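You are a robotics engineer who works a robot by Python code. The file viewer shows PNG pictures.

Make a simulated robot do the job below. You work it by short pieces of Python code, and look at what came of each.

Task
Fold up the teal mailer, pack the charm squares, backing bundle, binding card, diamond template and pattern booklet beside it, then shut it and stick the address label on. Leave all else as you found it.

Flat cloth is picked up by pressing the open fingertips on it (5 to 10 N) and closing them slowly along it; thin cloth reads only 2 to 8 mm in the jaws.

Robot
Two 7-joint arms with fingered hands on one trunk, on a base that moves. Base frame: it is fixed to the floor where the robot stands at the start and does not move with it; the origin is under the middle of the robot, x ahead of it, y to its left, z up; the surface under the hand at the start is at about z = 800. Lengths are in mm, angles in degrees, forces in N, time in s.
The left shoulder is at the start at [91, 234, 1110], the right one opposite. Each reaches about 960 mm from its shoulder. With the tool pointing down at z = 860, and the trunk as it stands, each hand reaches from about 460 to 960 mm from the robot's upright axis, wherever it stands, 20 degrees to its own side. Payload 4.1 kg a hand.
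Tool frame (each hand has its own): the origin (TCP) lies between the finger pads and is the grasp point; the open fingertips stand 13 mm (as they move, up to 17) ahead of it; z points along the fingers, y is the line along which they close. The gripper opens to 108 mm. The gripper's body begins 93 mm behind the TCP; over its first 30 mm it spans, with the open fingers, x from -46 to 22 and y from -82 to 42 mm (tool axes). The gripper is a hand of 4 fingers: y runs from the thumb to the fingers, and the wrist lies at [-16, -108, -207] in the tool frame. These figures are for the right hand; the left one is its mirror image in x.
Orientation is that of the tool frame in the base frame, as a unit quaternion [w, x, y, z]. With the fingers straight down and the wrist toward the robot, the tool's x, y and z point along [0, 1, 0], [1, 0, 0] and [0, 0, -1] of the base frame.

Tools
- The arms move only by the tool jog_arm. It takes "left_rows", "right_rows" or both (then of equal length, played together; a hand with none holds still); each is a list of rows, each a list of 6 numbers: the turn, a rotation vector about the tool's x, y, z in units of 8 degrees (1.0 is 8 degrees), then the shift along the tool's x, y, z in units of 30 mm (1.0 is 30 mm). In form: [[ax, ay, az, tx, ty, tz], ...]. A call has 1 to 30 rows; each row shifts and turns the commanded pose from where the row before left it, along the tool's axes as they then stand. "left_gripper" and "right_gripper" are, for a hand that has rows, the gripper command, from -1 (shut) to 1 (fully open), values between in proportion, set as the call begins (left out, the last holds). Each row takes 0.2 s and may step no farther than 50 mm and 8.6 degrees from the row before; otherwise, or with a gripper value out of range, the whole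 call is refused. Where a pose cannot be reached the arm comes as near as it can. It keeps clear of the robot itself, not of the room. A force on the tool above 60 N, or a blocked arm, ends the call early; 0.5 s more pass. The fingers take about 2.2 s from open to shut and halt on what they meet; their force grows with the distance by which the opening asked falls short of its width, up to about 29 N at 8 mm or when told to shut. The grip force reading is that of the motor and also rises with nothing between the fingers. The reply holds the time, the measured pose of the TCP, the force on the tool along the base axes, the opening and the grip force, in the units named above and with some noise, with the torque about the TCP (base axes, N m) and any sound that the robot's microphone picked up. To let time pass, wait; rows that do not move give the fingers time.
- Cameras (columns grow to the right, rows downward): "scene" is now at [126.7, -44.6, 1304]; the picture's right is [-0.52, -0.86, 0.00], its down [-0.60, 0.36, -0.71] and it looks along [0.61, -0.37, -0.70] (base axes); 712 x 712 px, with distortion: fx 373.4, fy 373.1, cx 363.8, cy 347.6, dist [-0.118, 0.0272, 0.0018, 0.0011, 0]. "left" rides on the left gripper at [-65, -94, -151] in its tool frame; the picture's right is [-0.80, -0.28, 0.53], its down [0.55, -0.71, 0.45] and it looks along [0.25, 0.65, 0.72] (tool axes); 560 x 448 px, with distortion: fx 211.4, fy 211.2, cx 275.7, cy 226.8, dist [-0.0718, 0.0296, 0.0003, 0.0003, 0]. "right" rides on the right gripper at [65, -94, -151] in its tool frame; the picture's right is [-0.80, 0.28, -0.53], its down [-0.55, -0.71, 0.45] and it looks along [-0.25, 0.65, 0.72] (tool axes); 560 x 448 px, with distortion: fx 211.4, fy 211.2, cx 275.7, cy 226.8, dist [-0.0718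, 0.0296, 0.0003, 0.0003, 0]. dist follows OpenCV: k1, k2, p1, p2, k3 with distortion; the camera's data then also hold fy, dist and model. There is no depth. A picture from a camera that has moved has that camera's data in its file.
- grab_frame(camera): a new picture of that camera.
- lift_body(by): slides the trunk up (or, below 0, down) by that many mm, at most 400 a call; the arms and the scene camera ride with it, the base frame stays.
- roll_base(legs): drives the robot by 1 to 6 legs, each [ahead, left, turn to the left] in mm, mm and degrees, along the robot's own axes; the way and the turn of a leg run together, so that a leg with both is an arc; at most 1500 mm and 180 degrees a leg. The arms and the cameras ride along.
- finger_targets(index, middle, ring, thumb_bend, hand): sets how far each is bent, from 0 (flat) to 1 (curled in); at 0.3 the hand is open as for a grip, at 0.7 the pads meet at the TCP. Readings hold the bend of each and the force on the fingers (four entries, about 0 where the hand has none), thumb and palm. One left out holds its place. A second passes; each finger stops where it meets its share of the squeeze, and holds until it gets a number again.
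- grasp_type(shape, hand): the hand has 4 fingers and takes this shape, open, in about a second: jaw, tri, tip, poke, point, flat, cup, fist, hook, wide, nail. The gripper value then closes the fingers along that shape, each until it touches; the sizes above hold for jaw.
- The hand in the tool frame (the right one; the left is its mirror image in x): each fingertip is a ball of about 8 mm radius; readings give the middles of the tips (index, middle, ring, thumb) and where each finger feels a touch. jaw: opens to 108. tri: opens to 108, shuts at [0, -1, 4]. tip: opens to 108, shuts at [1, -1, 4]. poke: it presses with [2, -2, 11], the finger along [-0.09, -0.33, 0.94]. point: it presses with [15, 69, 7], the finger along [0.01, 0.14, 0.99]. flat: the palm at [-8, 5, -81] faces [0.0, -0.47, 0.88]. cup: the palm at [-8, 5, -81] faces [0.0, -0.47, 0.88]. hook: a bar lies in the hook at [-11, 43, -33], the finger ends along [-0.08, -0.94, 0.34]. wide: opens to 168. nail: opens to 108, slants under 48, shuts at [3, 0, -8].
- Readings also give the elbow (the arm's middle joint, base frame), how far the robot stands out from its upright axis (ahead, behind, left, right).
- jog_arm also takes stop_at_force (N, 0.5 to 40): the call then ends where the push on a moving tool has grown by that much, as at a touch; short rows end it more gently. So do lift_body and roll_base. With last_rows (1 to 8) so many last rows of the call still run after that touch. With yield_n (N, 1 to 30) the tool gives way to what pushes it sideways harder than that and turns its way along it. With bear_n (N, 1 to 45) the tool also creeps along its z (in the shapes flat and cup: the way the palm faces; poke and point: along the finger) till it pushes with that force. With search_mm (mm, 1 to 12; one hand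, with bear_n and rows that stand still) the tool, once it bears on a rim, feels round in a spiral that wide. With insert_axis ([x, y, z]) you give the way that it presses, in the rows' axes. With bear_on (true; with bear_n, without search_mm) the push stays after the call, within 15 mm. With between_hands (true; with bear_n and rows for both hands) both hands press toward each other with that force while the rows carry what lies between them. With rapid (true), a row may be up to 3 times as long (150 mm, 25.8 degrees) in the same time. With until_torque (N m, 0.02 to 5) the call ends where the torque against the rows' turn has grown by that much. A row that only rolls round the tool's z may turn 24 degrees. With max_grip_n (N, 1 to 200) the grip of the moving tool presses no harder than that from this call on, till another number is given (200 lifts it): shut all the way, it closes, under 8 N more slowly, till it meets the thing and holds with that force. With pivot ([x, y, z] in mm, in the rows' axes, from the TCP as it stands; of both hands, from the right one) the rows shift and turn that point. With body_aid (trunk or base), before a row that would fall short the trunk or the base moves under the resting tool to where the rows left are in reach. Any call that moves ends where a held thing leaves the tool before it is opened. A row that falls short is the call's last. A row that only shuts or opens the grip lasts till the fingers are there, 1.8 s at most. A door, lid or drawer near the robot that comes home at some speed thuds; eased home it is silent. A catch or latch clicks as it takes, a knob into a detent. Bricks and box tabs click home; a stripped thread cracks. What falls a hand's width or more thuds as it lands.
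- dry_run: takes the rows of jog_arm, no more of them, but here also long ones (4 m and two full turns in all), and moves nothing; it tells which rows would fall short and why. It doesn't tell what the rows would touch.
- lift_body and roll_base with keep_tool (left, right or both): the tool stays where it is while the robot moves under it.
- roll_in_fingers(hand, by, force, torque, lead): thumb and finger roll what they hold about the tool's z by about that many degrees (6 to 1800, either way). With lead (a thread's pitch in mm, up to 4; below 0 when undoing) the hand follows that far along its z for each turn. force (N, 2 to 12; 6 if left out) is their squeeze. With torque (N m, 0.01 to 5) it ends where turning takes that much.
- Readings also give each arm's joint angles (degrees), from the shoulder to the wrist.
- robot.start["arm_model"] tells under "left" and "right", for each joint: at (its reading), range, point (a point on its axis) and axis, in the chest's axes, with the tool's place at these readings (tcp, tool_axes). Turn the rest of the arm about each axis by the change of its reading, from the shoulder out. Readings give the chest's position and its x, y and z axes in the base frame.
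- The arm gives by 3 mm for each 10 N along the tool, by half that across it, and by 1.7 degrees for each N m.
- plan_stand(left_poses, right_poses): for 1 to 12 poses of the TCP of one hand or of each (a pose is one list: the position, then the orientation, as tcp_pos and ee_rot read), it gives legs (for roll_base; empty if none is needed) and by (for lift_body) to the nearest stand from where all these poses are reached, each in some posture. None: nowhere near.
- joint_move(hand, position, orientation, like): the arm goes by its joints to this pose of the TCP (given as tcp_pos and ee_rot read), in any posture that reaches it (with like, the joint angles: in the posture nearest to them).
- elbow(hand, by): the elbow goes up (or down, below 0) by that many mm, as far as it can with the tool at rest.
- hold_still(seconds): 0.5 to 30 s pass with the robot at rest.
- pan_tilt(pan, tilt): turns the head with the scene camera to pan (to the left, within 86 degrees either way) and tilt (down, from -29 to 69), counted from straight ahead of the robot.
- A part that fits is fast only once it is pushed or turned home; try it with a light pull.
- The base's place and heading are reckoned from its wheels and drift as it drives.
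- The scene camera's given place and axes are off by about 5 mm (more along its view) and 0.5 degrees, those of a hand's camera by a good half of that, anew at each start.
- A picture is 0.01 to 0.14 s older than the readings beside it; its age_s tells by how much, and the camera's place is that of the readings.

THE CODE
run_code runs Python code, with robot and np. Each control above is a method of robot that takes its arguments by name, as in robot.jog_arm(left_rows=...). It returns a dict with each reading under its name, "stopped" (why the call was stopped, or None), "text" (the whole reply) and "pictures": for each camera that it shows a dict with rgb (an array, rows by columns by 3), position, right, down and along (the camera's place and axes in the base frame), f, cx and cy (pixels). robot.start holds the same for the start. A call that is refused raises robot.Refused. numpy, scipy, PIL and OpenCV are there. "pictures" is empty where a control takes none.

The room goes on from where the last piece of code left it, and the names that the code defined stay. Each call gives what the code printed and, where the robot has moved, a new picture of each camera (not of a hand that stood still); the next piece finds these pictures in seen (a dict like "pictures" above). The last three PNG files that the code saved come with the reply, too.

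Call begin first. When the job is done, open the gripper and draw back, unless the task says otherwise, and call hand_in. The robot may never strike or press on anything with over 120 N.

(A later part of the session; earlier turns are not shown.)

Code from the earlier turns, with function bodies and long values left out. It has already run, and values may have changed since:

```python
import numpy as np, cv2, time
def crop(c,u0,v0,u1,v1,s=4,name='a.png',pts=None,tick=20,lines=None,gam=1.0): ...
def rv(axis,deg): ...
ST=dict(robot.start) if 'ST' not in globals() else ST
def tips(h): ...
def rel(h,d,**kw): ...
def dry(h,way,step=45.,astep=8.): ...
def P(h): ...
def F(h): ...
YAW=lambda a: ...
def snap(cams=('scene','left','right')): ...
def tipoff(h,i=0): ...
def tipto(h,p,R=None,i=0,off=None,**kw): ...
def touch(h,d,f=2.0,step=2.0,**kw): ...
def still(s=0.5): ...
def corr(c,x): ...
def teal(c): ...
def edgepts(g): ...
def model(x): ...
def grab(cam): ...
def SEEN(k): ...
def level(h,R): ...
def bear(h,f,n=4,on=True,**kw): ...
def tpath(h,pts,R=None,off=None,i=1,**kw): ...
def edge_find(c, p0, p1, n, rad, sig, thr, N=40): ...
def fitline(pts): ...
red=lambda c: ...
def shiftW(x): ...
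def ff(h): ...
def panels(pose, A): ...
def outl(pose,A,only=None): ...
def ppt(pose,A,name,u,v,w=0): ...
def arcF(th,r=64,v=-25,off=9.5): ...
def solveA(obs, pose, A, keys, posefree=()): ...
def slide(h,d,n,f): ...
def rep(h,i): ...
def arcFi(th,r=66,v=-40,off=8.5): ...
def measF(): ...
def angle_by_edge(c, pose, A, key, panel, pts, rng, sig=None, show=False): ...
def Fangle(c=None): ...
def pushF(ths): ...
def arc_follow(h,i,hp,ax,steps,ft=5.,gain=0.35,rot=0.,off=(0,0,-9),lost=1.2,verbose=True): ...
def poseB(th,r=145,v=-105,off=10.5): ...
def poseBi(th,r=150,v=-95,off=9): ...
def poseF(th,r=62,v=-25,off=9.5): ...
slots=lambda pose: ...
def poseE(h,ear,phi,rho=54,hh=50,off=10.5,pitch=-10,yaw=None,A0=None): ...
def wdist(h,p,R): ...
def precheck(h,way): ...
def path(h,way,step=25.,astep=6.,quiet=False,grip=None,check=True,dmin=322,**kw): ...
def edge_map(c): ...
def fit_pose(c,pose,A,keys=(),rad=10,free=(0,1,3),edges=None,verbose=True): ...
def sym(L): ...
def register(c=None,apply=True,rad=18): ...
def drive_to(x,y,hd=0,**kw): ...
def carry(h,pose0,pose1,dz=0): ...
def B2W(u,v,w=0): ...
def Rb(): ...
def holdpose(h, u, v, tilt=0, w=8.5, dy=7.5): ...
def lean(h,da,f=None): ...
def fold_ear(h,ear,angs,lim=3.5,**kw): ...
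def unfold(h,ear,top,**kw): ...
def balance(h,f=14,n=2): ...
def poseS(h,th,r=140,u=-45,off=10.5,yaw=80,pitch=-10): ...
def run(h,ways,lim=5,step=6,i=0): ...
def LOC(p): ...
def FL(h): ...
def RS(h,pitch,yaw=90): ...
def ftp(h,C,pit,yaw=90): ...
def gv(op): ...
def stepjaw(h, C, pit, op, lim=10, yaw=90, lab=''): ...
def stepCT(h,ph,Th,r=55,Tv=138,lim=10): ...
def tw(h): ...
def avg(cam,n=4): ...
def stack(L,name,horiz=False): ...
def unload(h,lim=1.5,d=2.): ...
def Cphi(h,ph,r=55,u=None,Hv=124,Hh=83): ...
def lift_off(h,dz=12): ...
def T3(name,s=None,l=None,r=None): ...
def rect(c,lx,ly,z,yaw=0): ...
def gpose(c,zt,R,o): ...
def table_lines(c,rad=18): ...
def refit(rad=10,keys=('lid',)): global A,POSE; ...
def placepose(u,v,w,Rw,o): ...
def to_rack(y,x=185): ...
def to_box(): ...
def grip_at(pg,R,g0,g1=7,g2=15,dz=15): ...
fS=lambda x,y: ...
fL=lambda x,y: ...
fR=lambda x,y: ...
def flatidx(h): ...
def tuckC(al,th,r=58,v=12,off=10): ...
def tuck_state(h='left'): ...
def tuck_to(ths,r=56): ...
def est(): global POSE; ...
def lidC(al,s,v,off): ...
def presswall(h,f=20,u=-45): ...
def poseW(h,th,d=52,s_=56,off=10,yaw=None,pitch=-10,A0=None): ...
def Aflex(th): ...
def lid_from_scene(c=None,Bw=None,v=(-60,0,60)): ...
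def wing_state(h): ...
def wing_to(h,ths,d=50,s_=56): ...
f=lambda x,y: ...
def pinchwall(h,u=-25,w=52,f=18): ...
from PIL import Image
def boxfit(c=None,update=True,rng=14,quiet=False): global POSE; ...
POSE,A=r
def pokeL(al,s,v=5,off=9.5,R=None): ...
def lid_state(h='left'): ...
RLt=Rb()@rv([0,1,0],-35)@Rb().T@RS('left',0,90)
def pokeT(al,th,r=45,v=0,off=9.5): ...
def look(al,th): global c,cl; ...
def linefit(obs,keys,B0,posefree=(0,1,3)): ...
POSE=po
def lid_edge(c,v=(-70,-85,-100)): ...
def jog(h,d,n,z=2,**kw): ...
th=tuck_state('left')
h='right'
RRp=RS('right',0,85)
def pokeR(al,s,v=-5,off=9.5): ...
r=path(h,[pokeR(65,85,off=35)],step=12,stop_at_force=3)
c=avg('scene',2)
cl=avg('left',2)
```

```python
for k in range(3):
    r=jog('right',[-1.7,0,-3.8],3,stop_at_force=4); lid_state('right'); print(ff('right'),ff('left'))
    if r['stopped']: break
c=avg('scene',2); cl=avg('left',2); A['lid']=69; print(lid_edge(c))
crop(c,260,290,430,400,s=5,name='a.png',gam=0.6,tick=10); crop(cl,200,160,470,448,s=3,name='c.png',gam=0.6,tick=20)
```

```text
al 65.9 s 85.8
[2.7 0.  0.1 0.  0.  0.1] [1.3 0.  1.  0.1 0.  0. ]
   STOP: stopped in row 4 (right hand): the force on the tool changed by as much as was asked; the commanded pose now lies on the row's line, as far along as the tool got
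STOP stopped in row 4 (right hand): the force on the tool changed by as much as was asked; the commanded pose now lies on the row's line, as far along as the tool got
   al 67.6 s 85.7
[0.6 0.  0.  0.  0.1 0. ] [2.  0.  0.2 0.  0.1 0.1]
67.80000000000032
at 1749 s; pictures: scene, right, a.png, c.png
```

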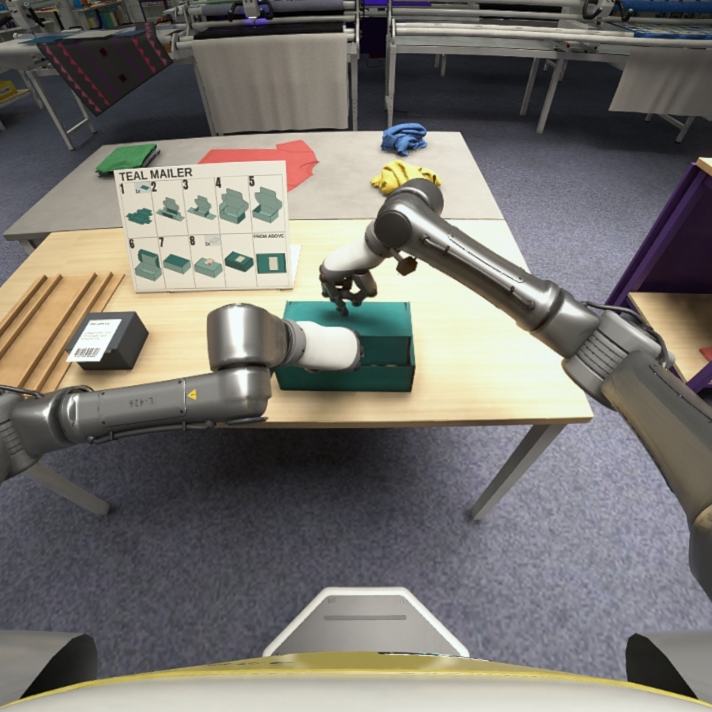

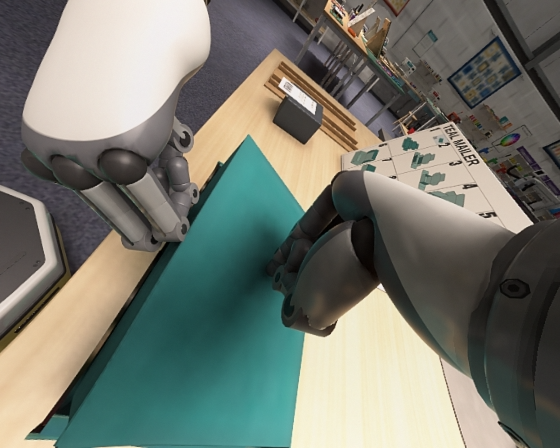

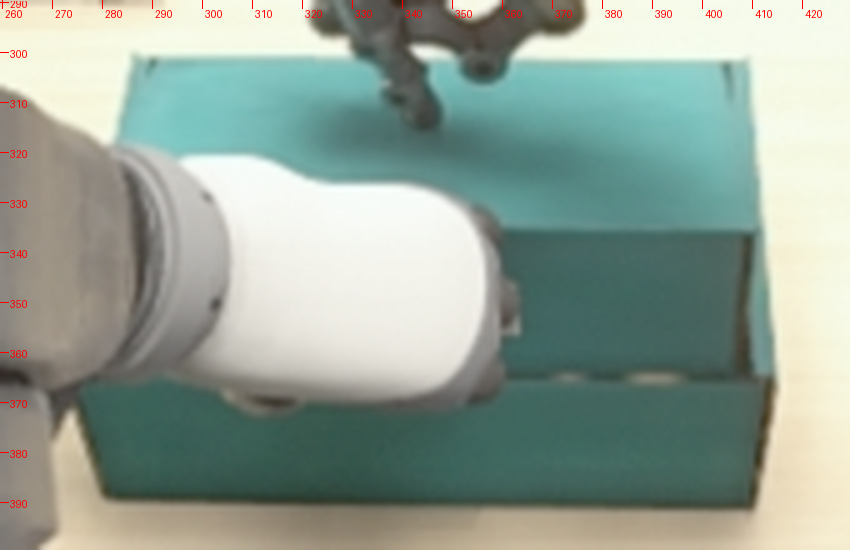

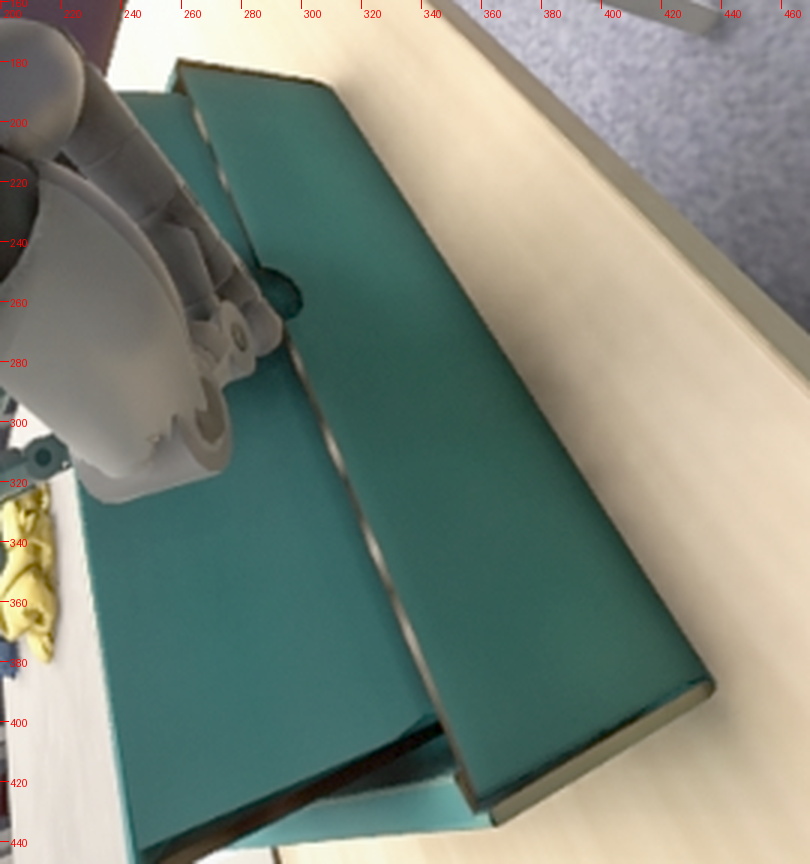

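```python
jog('left',[-18,0,3],4,z=1)
POSE[0]=596.3; POSE[1]=37.2; POSE[3]=-1.6
for al in [71,75]:
    ok=run('right',[(al,pokeR(al,86))],lim=7,step=3); lid_state('right')
    if not ok: break
rel('left',[0,40,25],step=10,stop_at_force=3)
c=avg('scene',2); cl=avg('left',2); A['lid']=75; print(lid_edge(c))
crop(c,260,290,430,400,s=5,name='a.png',gam=0.6,tick=10); crop(cl,200,130,470,448,s=3,name='c.png',gam=0.6,tick=20)
```

```text
71 [602.7  31.6 922.2] [0.1 0.1 2.7] [2.3 0.  0.1 0.1 0.  0. ] [0.  0.  0.1 0.1 0.  0.1]
   al 71.3 s 85.5
75 [600.8  35.8 918.7] [ 0.8 -0.3  3. ] [2.5 0.  0.  0.  0.  0.1] [0.1 0.  0.  0.1 0.  0.1]
   al 74.0 s 85.9
L t=1755.1 p=[495.1  84.9 926. ] F=[-1.  -0.4  0.4] w=0.0 ff=[0.  0.  0.  0.1 0.1 0. ] J=[ 40  54 -62 136  31 -54 -11] err=[ 0.9 -0.7 -0.1] 0.0deg
75.80000000000044
at 1755 s; pictures: scene, right, left, a.png, c.png
```

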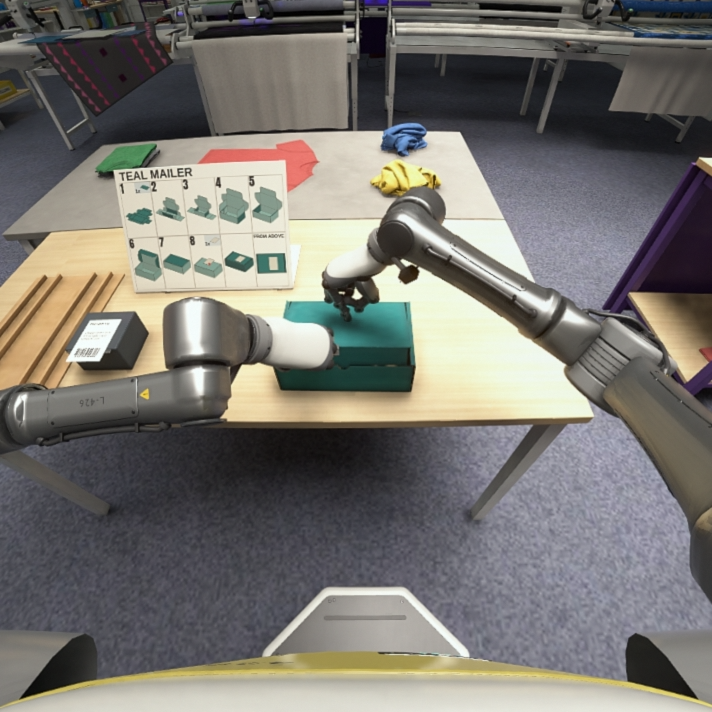

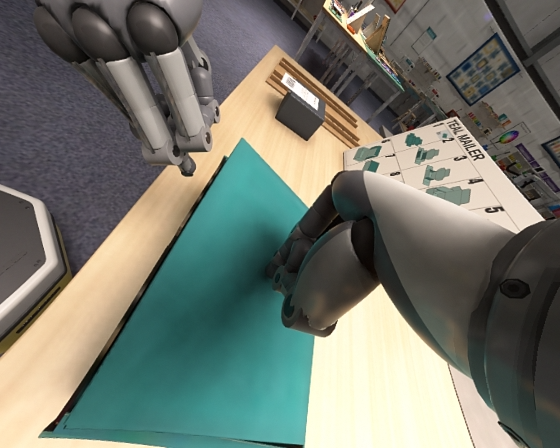

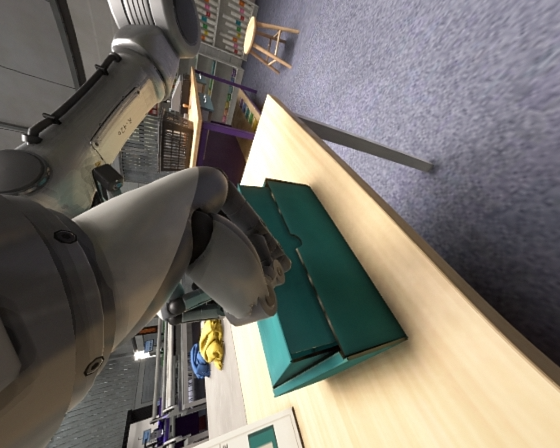

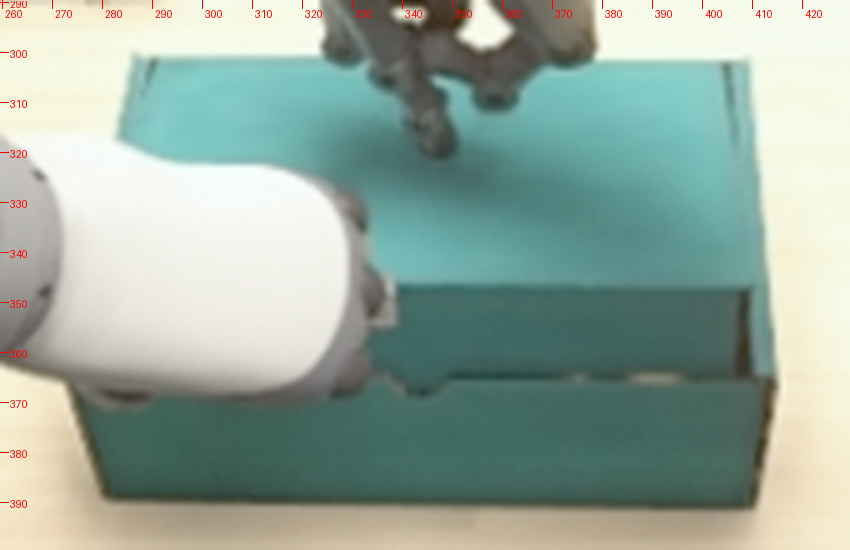

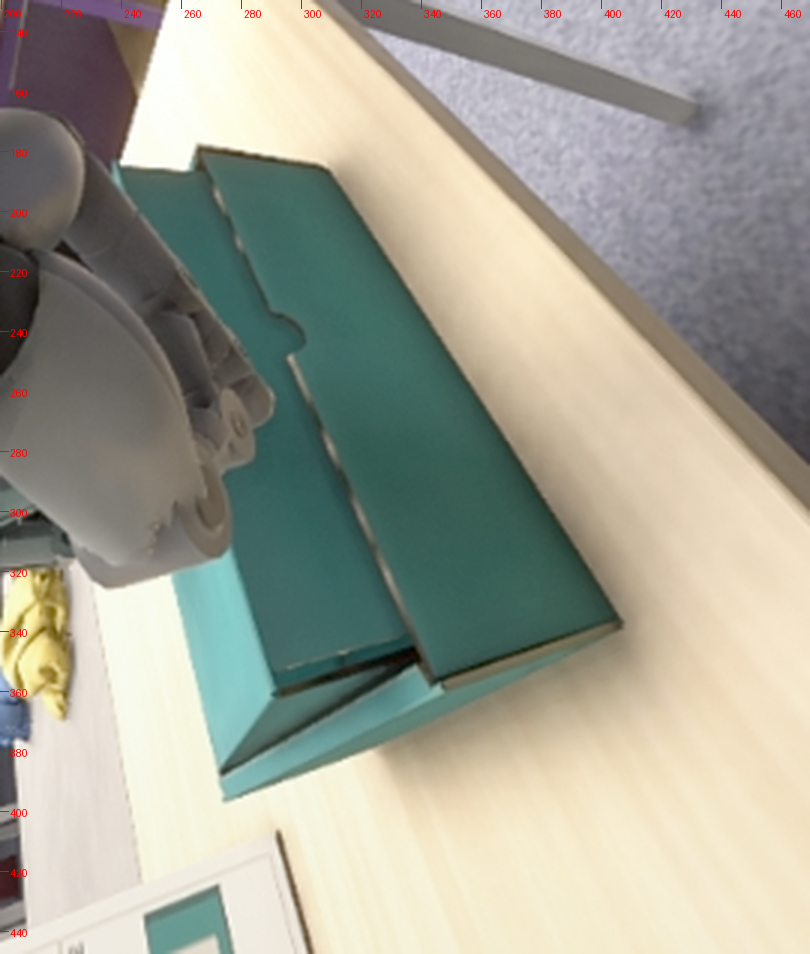

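```python
for al in [79,83,86,89,91]:
    r=path('right',[pokeR(al,88)],step=3,quiet=True,stop_at_force=7); lid_state('right'); print(F('right'),ff('right')[0],[ (k,r[k]) for k in r if 'sound' in k or 'hear' in k])
    if r['stopped'] or ff('right')[0]>8: break
print(r['text'][-400:])
c=avg('scene',2); cl=avg('left',2); A['lid']=87; print(lid_edge(c))
crop(c,260,290,430,400,s=5,name='a.png',gam=0.6,tick=10); crop(cl,200,130,470,448,s=3,name='c.png',gam=0.6,tick=20)
```

```text
al 78.2 s 88.1
[ 1.1 -1.3  2.3] 2.3 []
   al 83.3 s 88.3
[1.3 0.1 2.2] 3.1 []
   al 86.6 s 89.4
[-0.4 -0.4  2.9] 2.1 []
   al 88.5 s 89.8
[-0.4 -0.9  1.2] 1.8 []
   al 91.8 s 88.2
[ 1.5 -0.3  1. ] 2.1 []
 -20.6]
right_elbow: [35.4, -815.0, 1041.2]
right joints allow a turn about the tool's z of: [80.0, -150.0]
trunk travel left (down, up): [-735.0, 205.0]
robot x, y, heading: [-265.1, -389.9, -15.5]
stands out: [689.0, 289.0, 579.0, 408.0]
chest position: [-260.0, -384.6, 1227.9]
chest axes: [[0.9631, -0.2693, -0.004], [0.2693, 0.9631, -0.0007], [0.0041, -0.0004, 1.0]]
head pan, tilt: [-0.1, 50.1]
91.40000000000066
at 1760 s; pictures: scene, right, a.png, c.png
```

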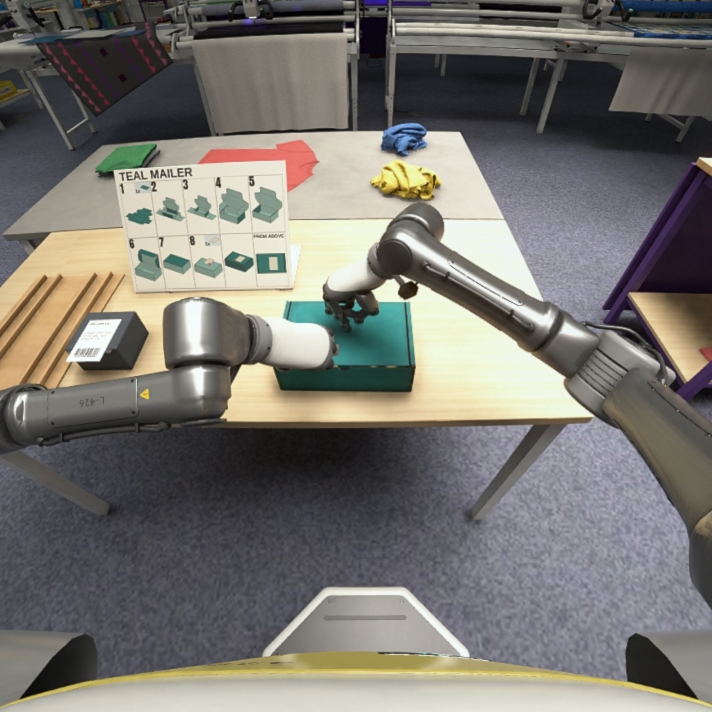

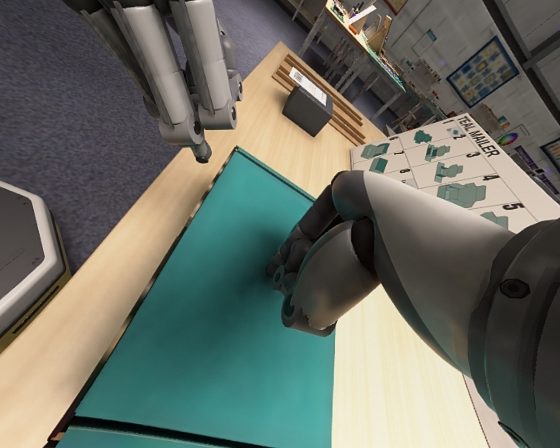

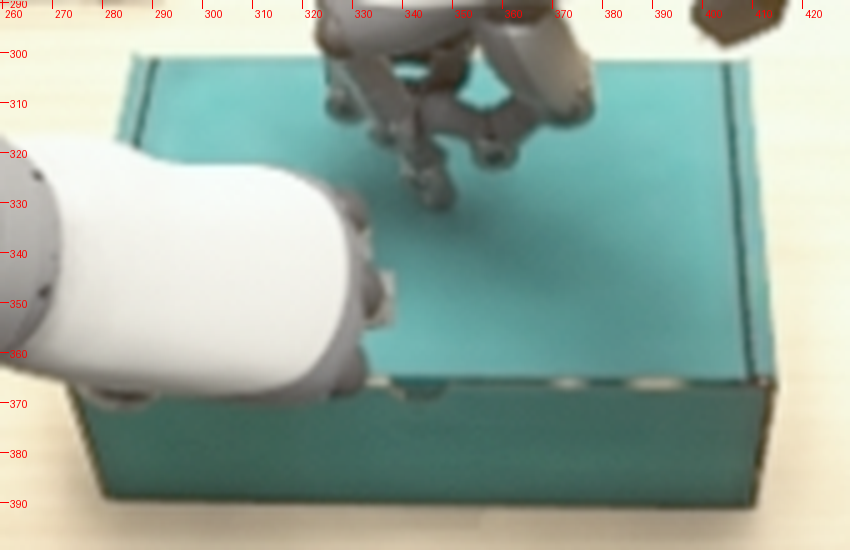

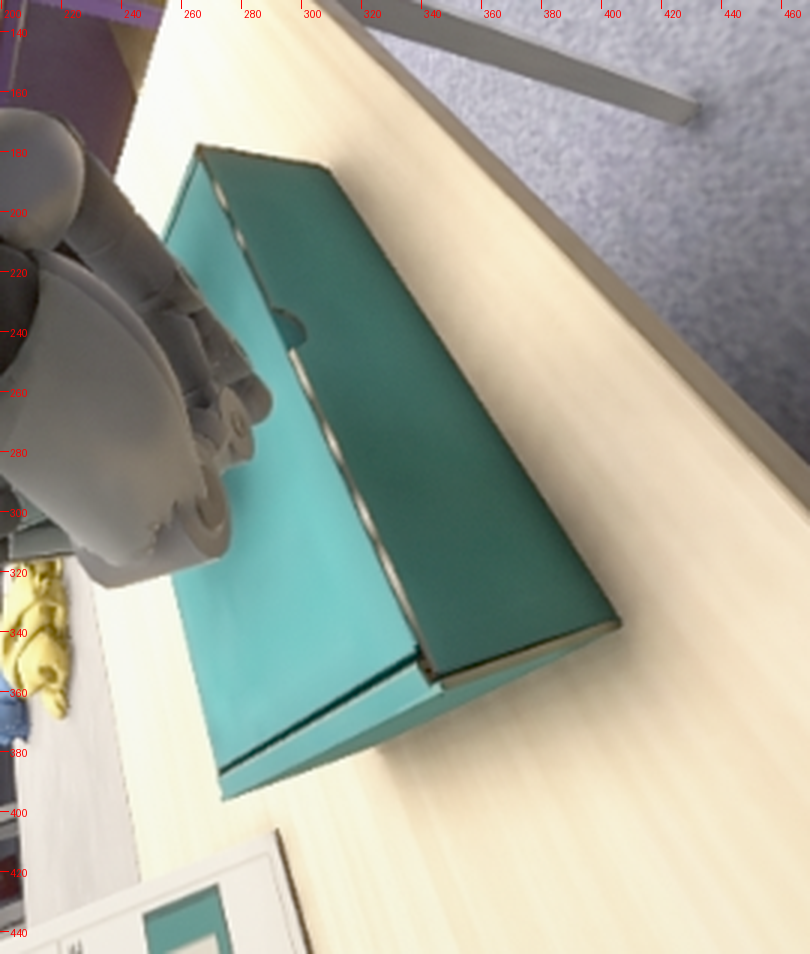

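```python
bear('right',6,n=8,on=False); lid_state('right'); print(ST['text'][:300] if 'text' in ST else '')
still(1.0)
for k in range(6):
    jog('right',[0,0,2.5],2,z=1); lid_state('right'); print(ff('right')[0])
jog('right',[0,0,25],4,z=1)
c=avg('scene',2); cl=avg('left',2); A['lid']=86; print(lid_edge(c))
crop(c,260,290,430,400,s=5,name='a.png',gam=0.6,tick=10); crop(cl,200,130,470,448,s=3,name='c.png',gam=0.6,tick=20)
```

```text
R t=1761.8 p=[594.4  34.1 895.3] F=[0.5 1.4 4.2] w=0.0 ff=[4.1 0.1 0.  0.1 0.  0. ] J=[ 52  25 -47  95  70 -71 -21] 
   al 92.9 s 88.2
time: 1761.8
left_tcp_pos: [268.6, -450.1, 925.8]
left_ee_rot: [0.041, 0.944, -0.136, 0.297]
left_contact_force: [-0.8, -0.3, -0.2]
left_mean force: [-0.15, 0.07, -0.08]
left_moment: [0.03, -0.01, -0.01]
left_gripper_width: 0.0
left_finger_force: 0.1
left_shape: poke
left_bend: [0.71, 0.93, 0.95, 1.
   al 92.8 s 85.1
1.8
   al 90.8 s 85.3
0.1
   al 89.3 s 86.3
0.0
   al 87.0 s 85.0
0.0
   al 86.4 s 87.2
0.0
   al 85.0 s 86.9
0.0
92.00000000000067
at 1769 s; pictures: scene, right, a.png, c.png
```

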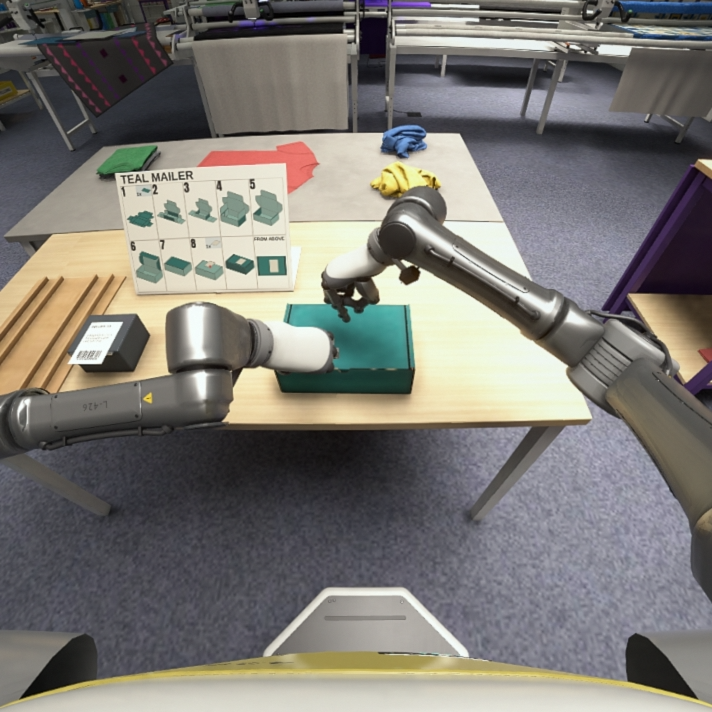

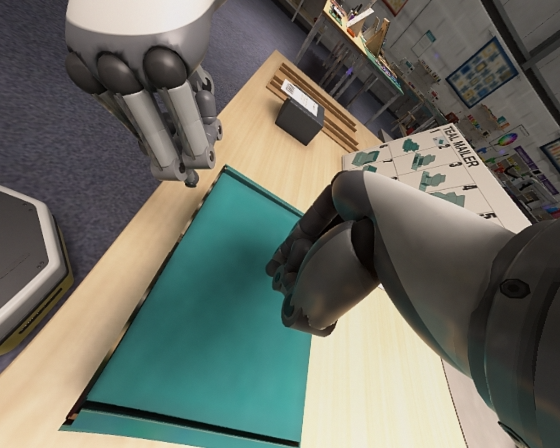

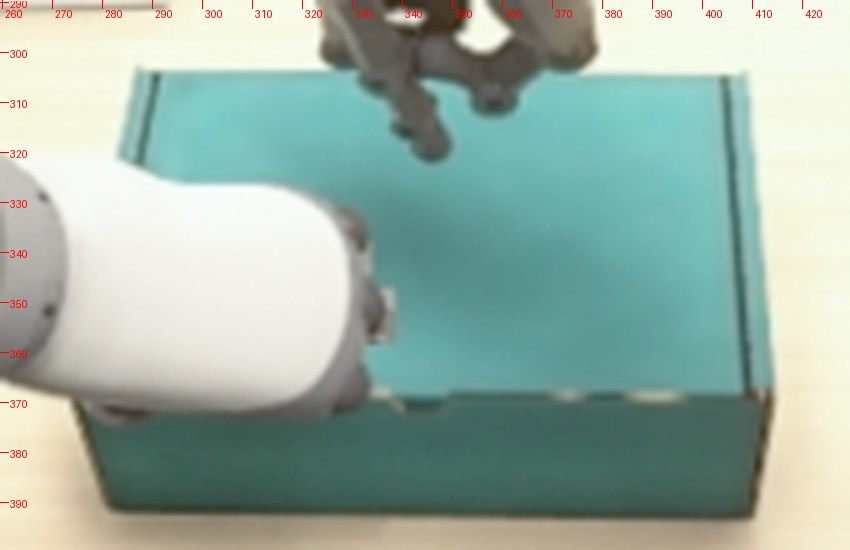

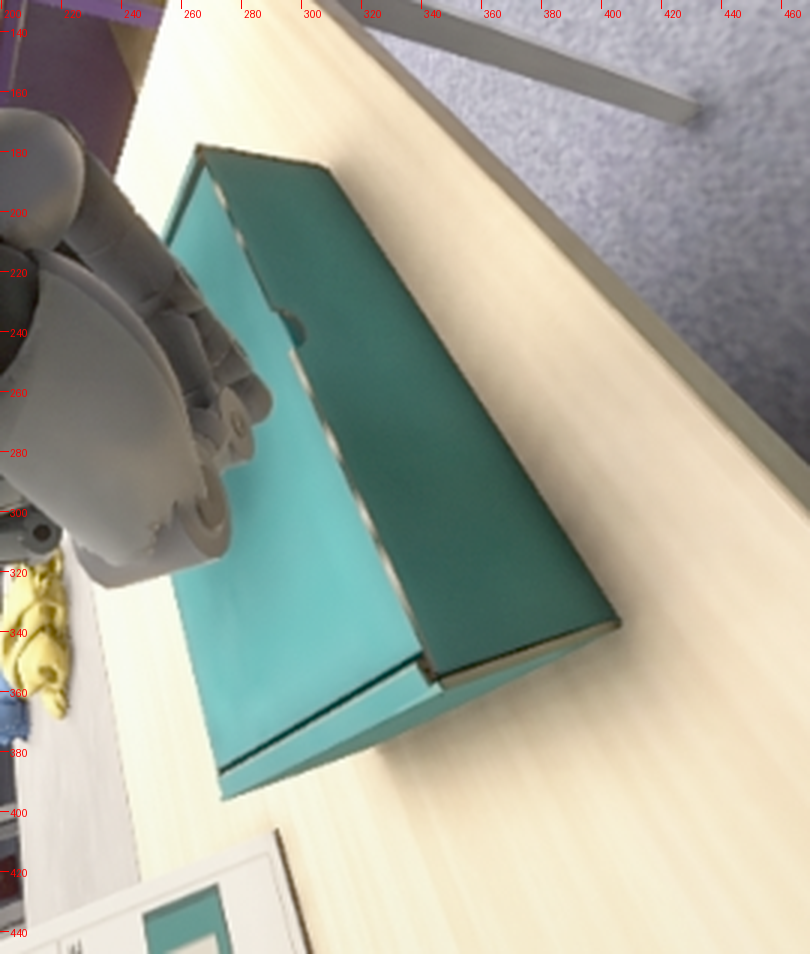

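```python
path('right',[(P('right')+[0,-40,50],RRp),(np.array([520,-290,1000]),RS('right',0,70))],step=25,stop_at_force=4)
path('left',[(P('left')+[-5,60,50],RLt),(np.array([600,300,1000]),RS('left',0,60))],step=20,stop_at_force=4)
c=avg('scene',4); boxfit(c)
cl=avg('left',4)
Image.fromarray(cl['rgb']).resize((1120,896),Image.LANCZOS).save('b.png')
crop(c,40,150,320,400,s=4,name='a.png',tick=20)
```

```text
R t=1784.7 p=[ 520.4 -291.1 1000.5] F=[-0.1 -0.  -0.1] w=0.0 ff=[0.1 0.1 0.  0.  0.  0.1] J=[ 31  65 -18 119  92 -76 -22] err=[ 0.4 -1.1  0.5] 0.3deg
L t=1796.0 p=[600.6 300.9 998.8] F=[ 0.1 -1.   0. ] w=0.0 ff=[0.  0.1 0.1 0.1 0.  0. ] J=[ 56  73 -53 107  99 -55 -21] err=[ 0.6  0.9 -1.2] 0.2deg
box [596.5  37.4  -1.2] n 17 res 0.3
at 1796 s; pictures: scene, right, left, b.png, a.png
```

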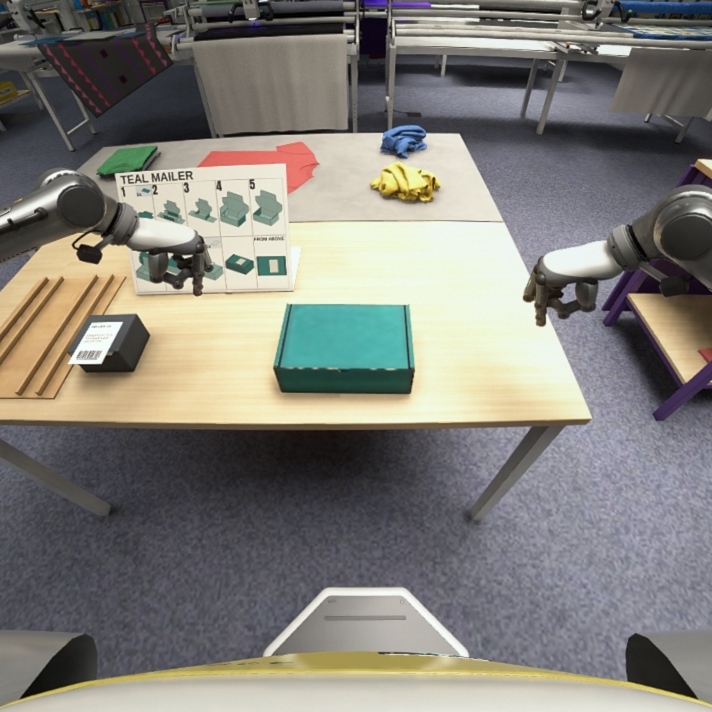

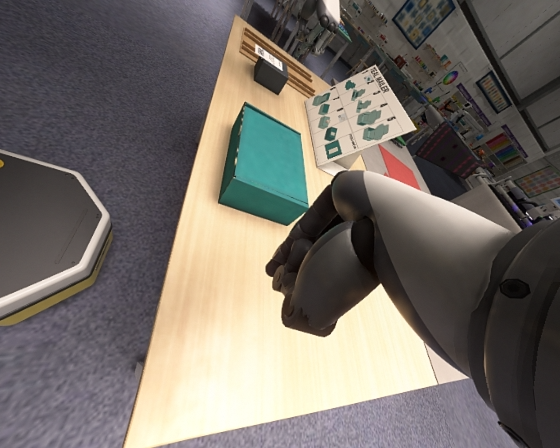

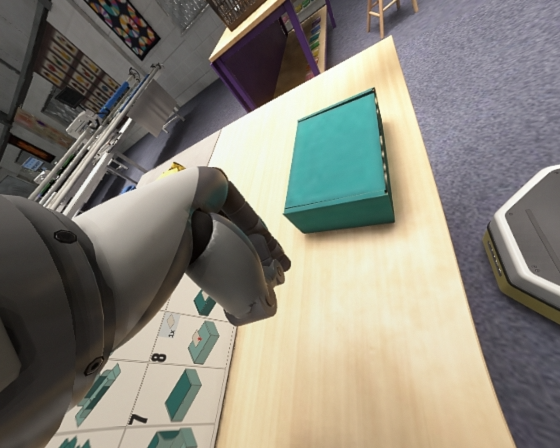

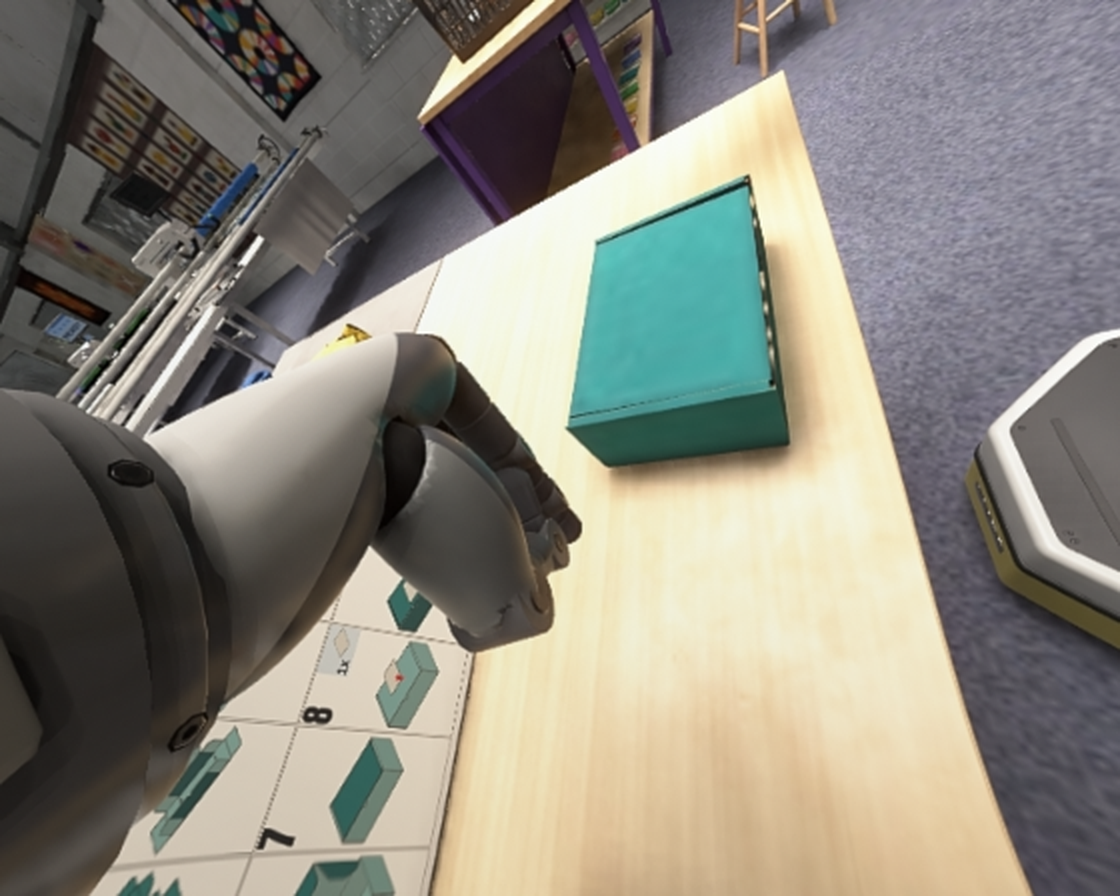

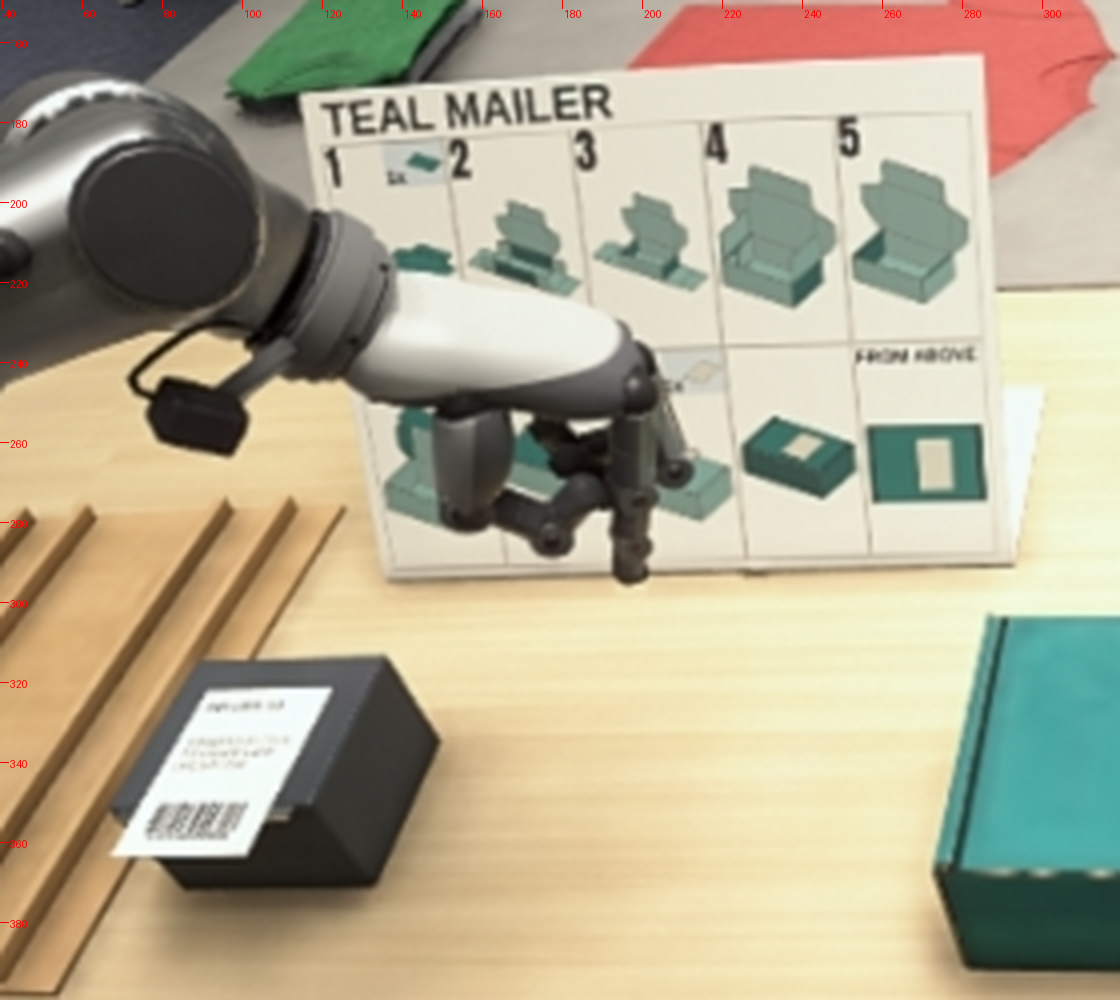

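```python
h='left'
R=YAW(-10)@rv([1,0,0],-28)
print(R.round(2))
way=[(np.array([640,280,990]),YAW(-25)@rv([1,0,0],-15)),(np.array([745,255,925]),R)]
print(dry(h,way)['text'][:30])
path(h,way,step=20,stop_at_force=3)
cl=avg('left',5)
Image.fromarray(cl['rgb']).resize((1120,896),Image.LANCZOS).save('b.png')
```

```text
[[ 0.2  0.9  0.5]
 [ 1.  -0.1 -0.1]
 [ 0.   0.5 -0.9]]
every row is in reach
left fingertips at the last pose, as now bent (base frame): [[555.0, -357.0, 925.0], [535.0, -333.0, 970.0], [535.0, -314.0, 976.0], [531.0, -349.0, 964.0]]
every row is in reach
left fin
L t=1804.1 p=[743.8 253.3 927.4] F=[ 0.1  0.4 -0.2] w=0.0 ff=[0.1 0.  0.  0.  0.  0.1] J=[ 35  45 -43  95   8 -41  55] err=[-1.2 -1.7  2.4] 0.4deg
at 1804 s; pictures: scene, left, b.png
```

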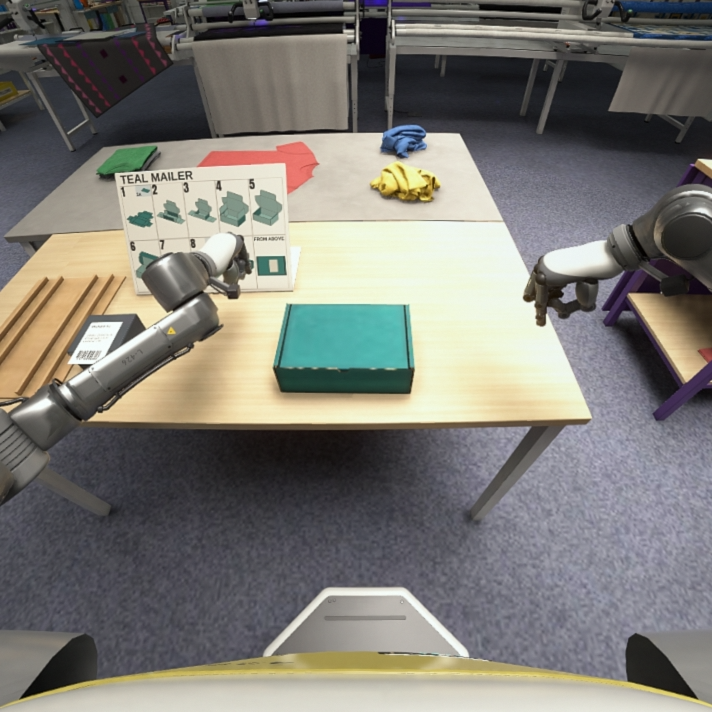

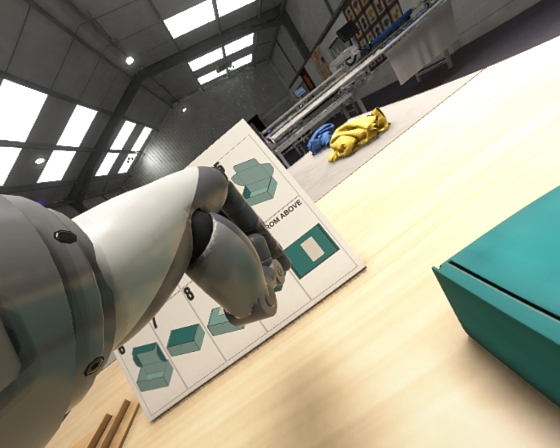

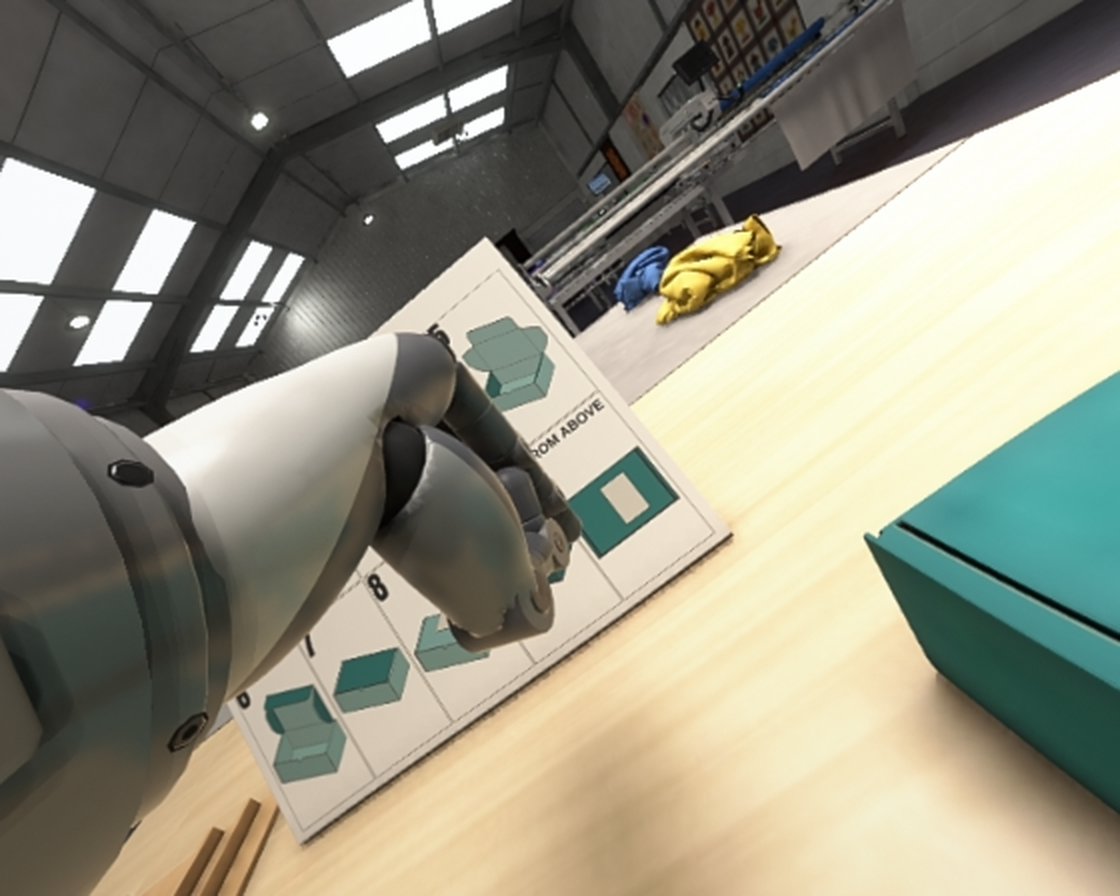

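```python
rel('left',[0,75,0],step=15,stop_at_force=3)
cl=avg('left',6)
crop(cl,280,160,440,320,s=6,name='a.png',tick=10)
```

```text
L t=1808.1 p=[745.7 329.3 927. ] F=[ 0.1 -0.6 -0.2] w=0.0 ff=[0.  0.  0.  0.  0.1 0. ] J=[ 33  52 -41  93  14 -33  52] err=[ 1.9  1.  -0.4] 0.0deg
at 1808 s; pictures: scene, left, a.png
```

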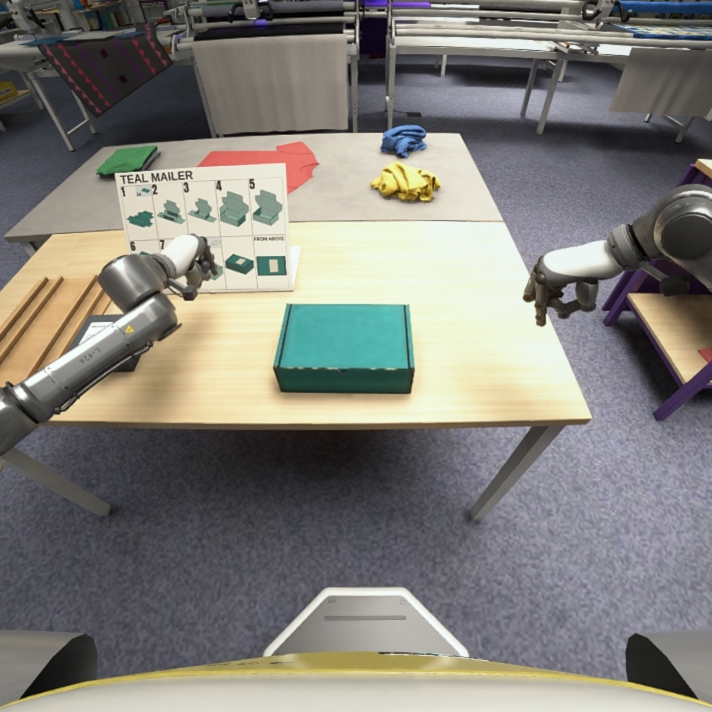

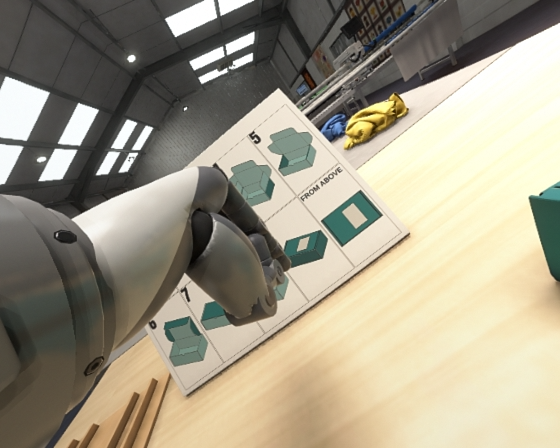

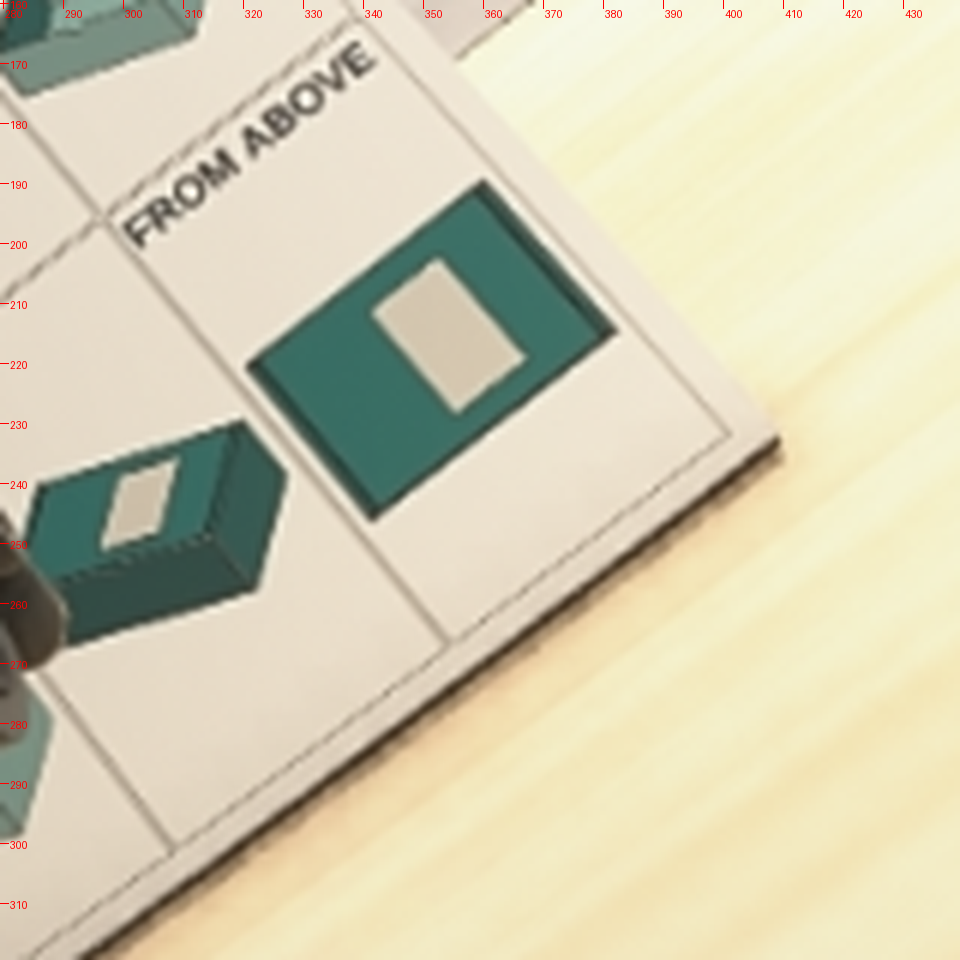

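```python
import cv2
src=np.array([[245,365],[484,179],[619,332],[372,523]],np.float32)
dst=np.array([[86,130],[86,-130],[-86,-130],[-86,130]],np.float32)
H=cv2.getPerspectiveTransform(src,dst)
lab=cv2.perspectiveTransform(np.array([[[369,312],[438,256],[528,357],[457,415]]],np.float32),H)[0]; print(lab.round(1),lab.mean(0))
h='left'
path(h,[(np.array([640,350,1000]),YAW(-20)@rv([1,0,0],-10)),(np.array([560,400,1010]),YAW(-30))],step=20,stop_at_force=3)
drive_to(-40,350)
c=avg('scene',5); print(P('left'),P('right'))
crop(c,160,260,340,420,s=6,name='a.png',tick=10,gam=0.7)
```

```text
[[ 56.2  18.8]
 [ 57.8 -57.1]
 [-56.4 -59.1]
 [-58.4  17.6]] [ -0.2 -20. ]
L t=1817.6 p=[ 558.2  398.8 1009.8] F=[ 0.5  0.5 -0.3] w=0.0 ff=[0.1 0.1 0.  0.1 0.  0. ] J=[ 46  90 -53 120  79 -42  17] err=[-1.8 -1.2 -0.2] 0.4deg
robot at [-42.3 353.3] 0.1
[ 552.7  750.  1010.6] [ 515.2   61.1 1000.4]
at 1820 s; pictures: scene, right, left, a.png
```

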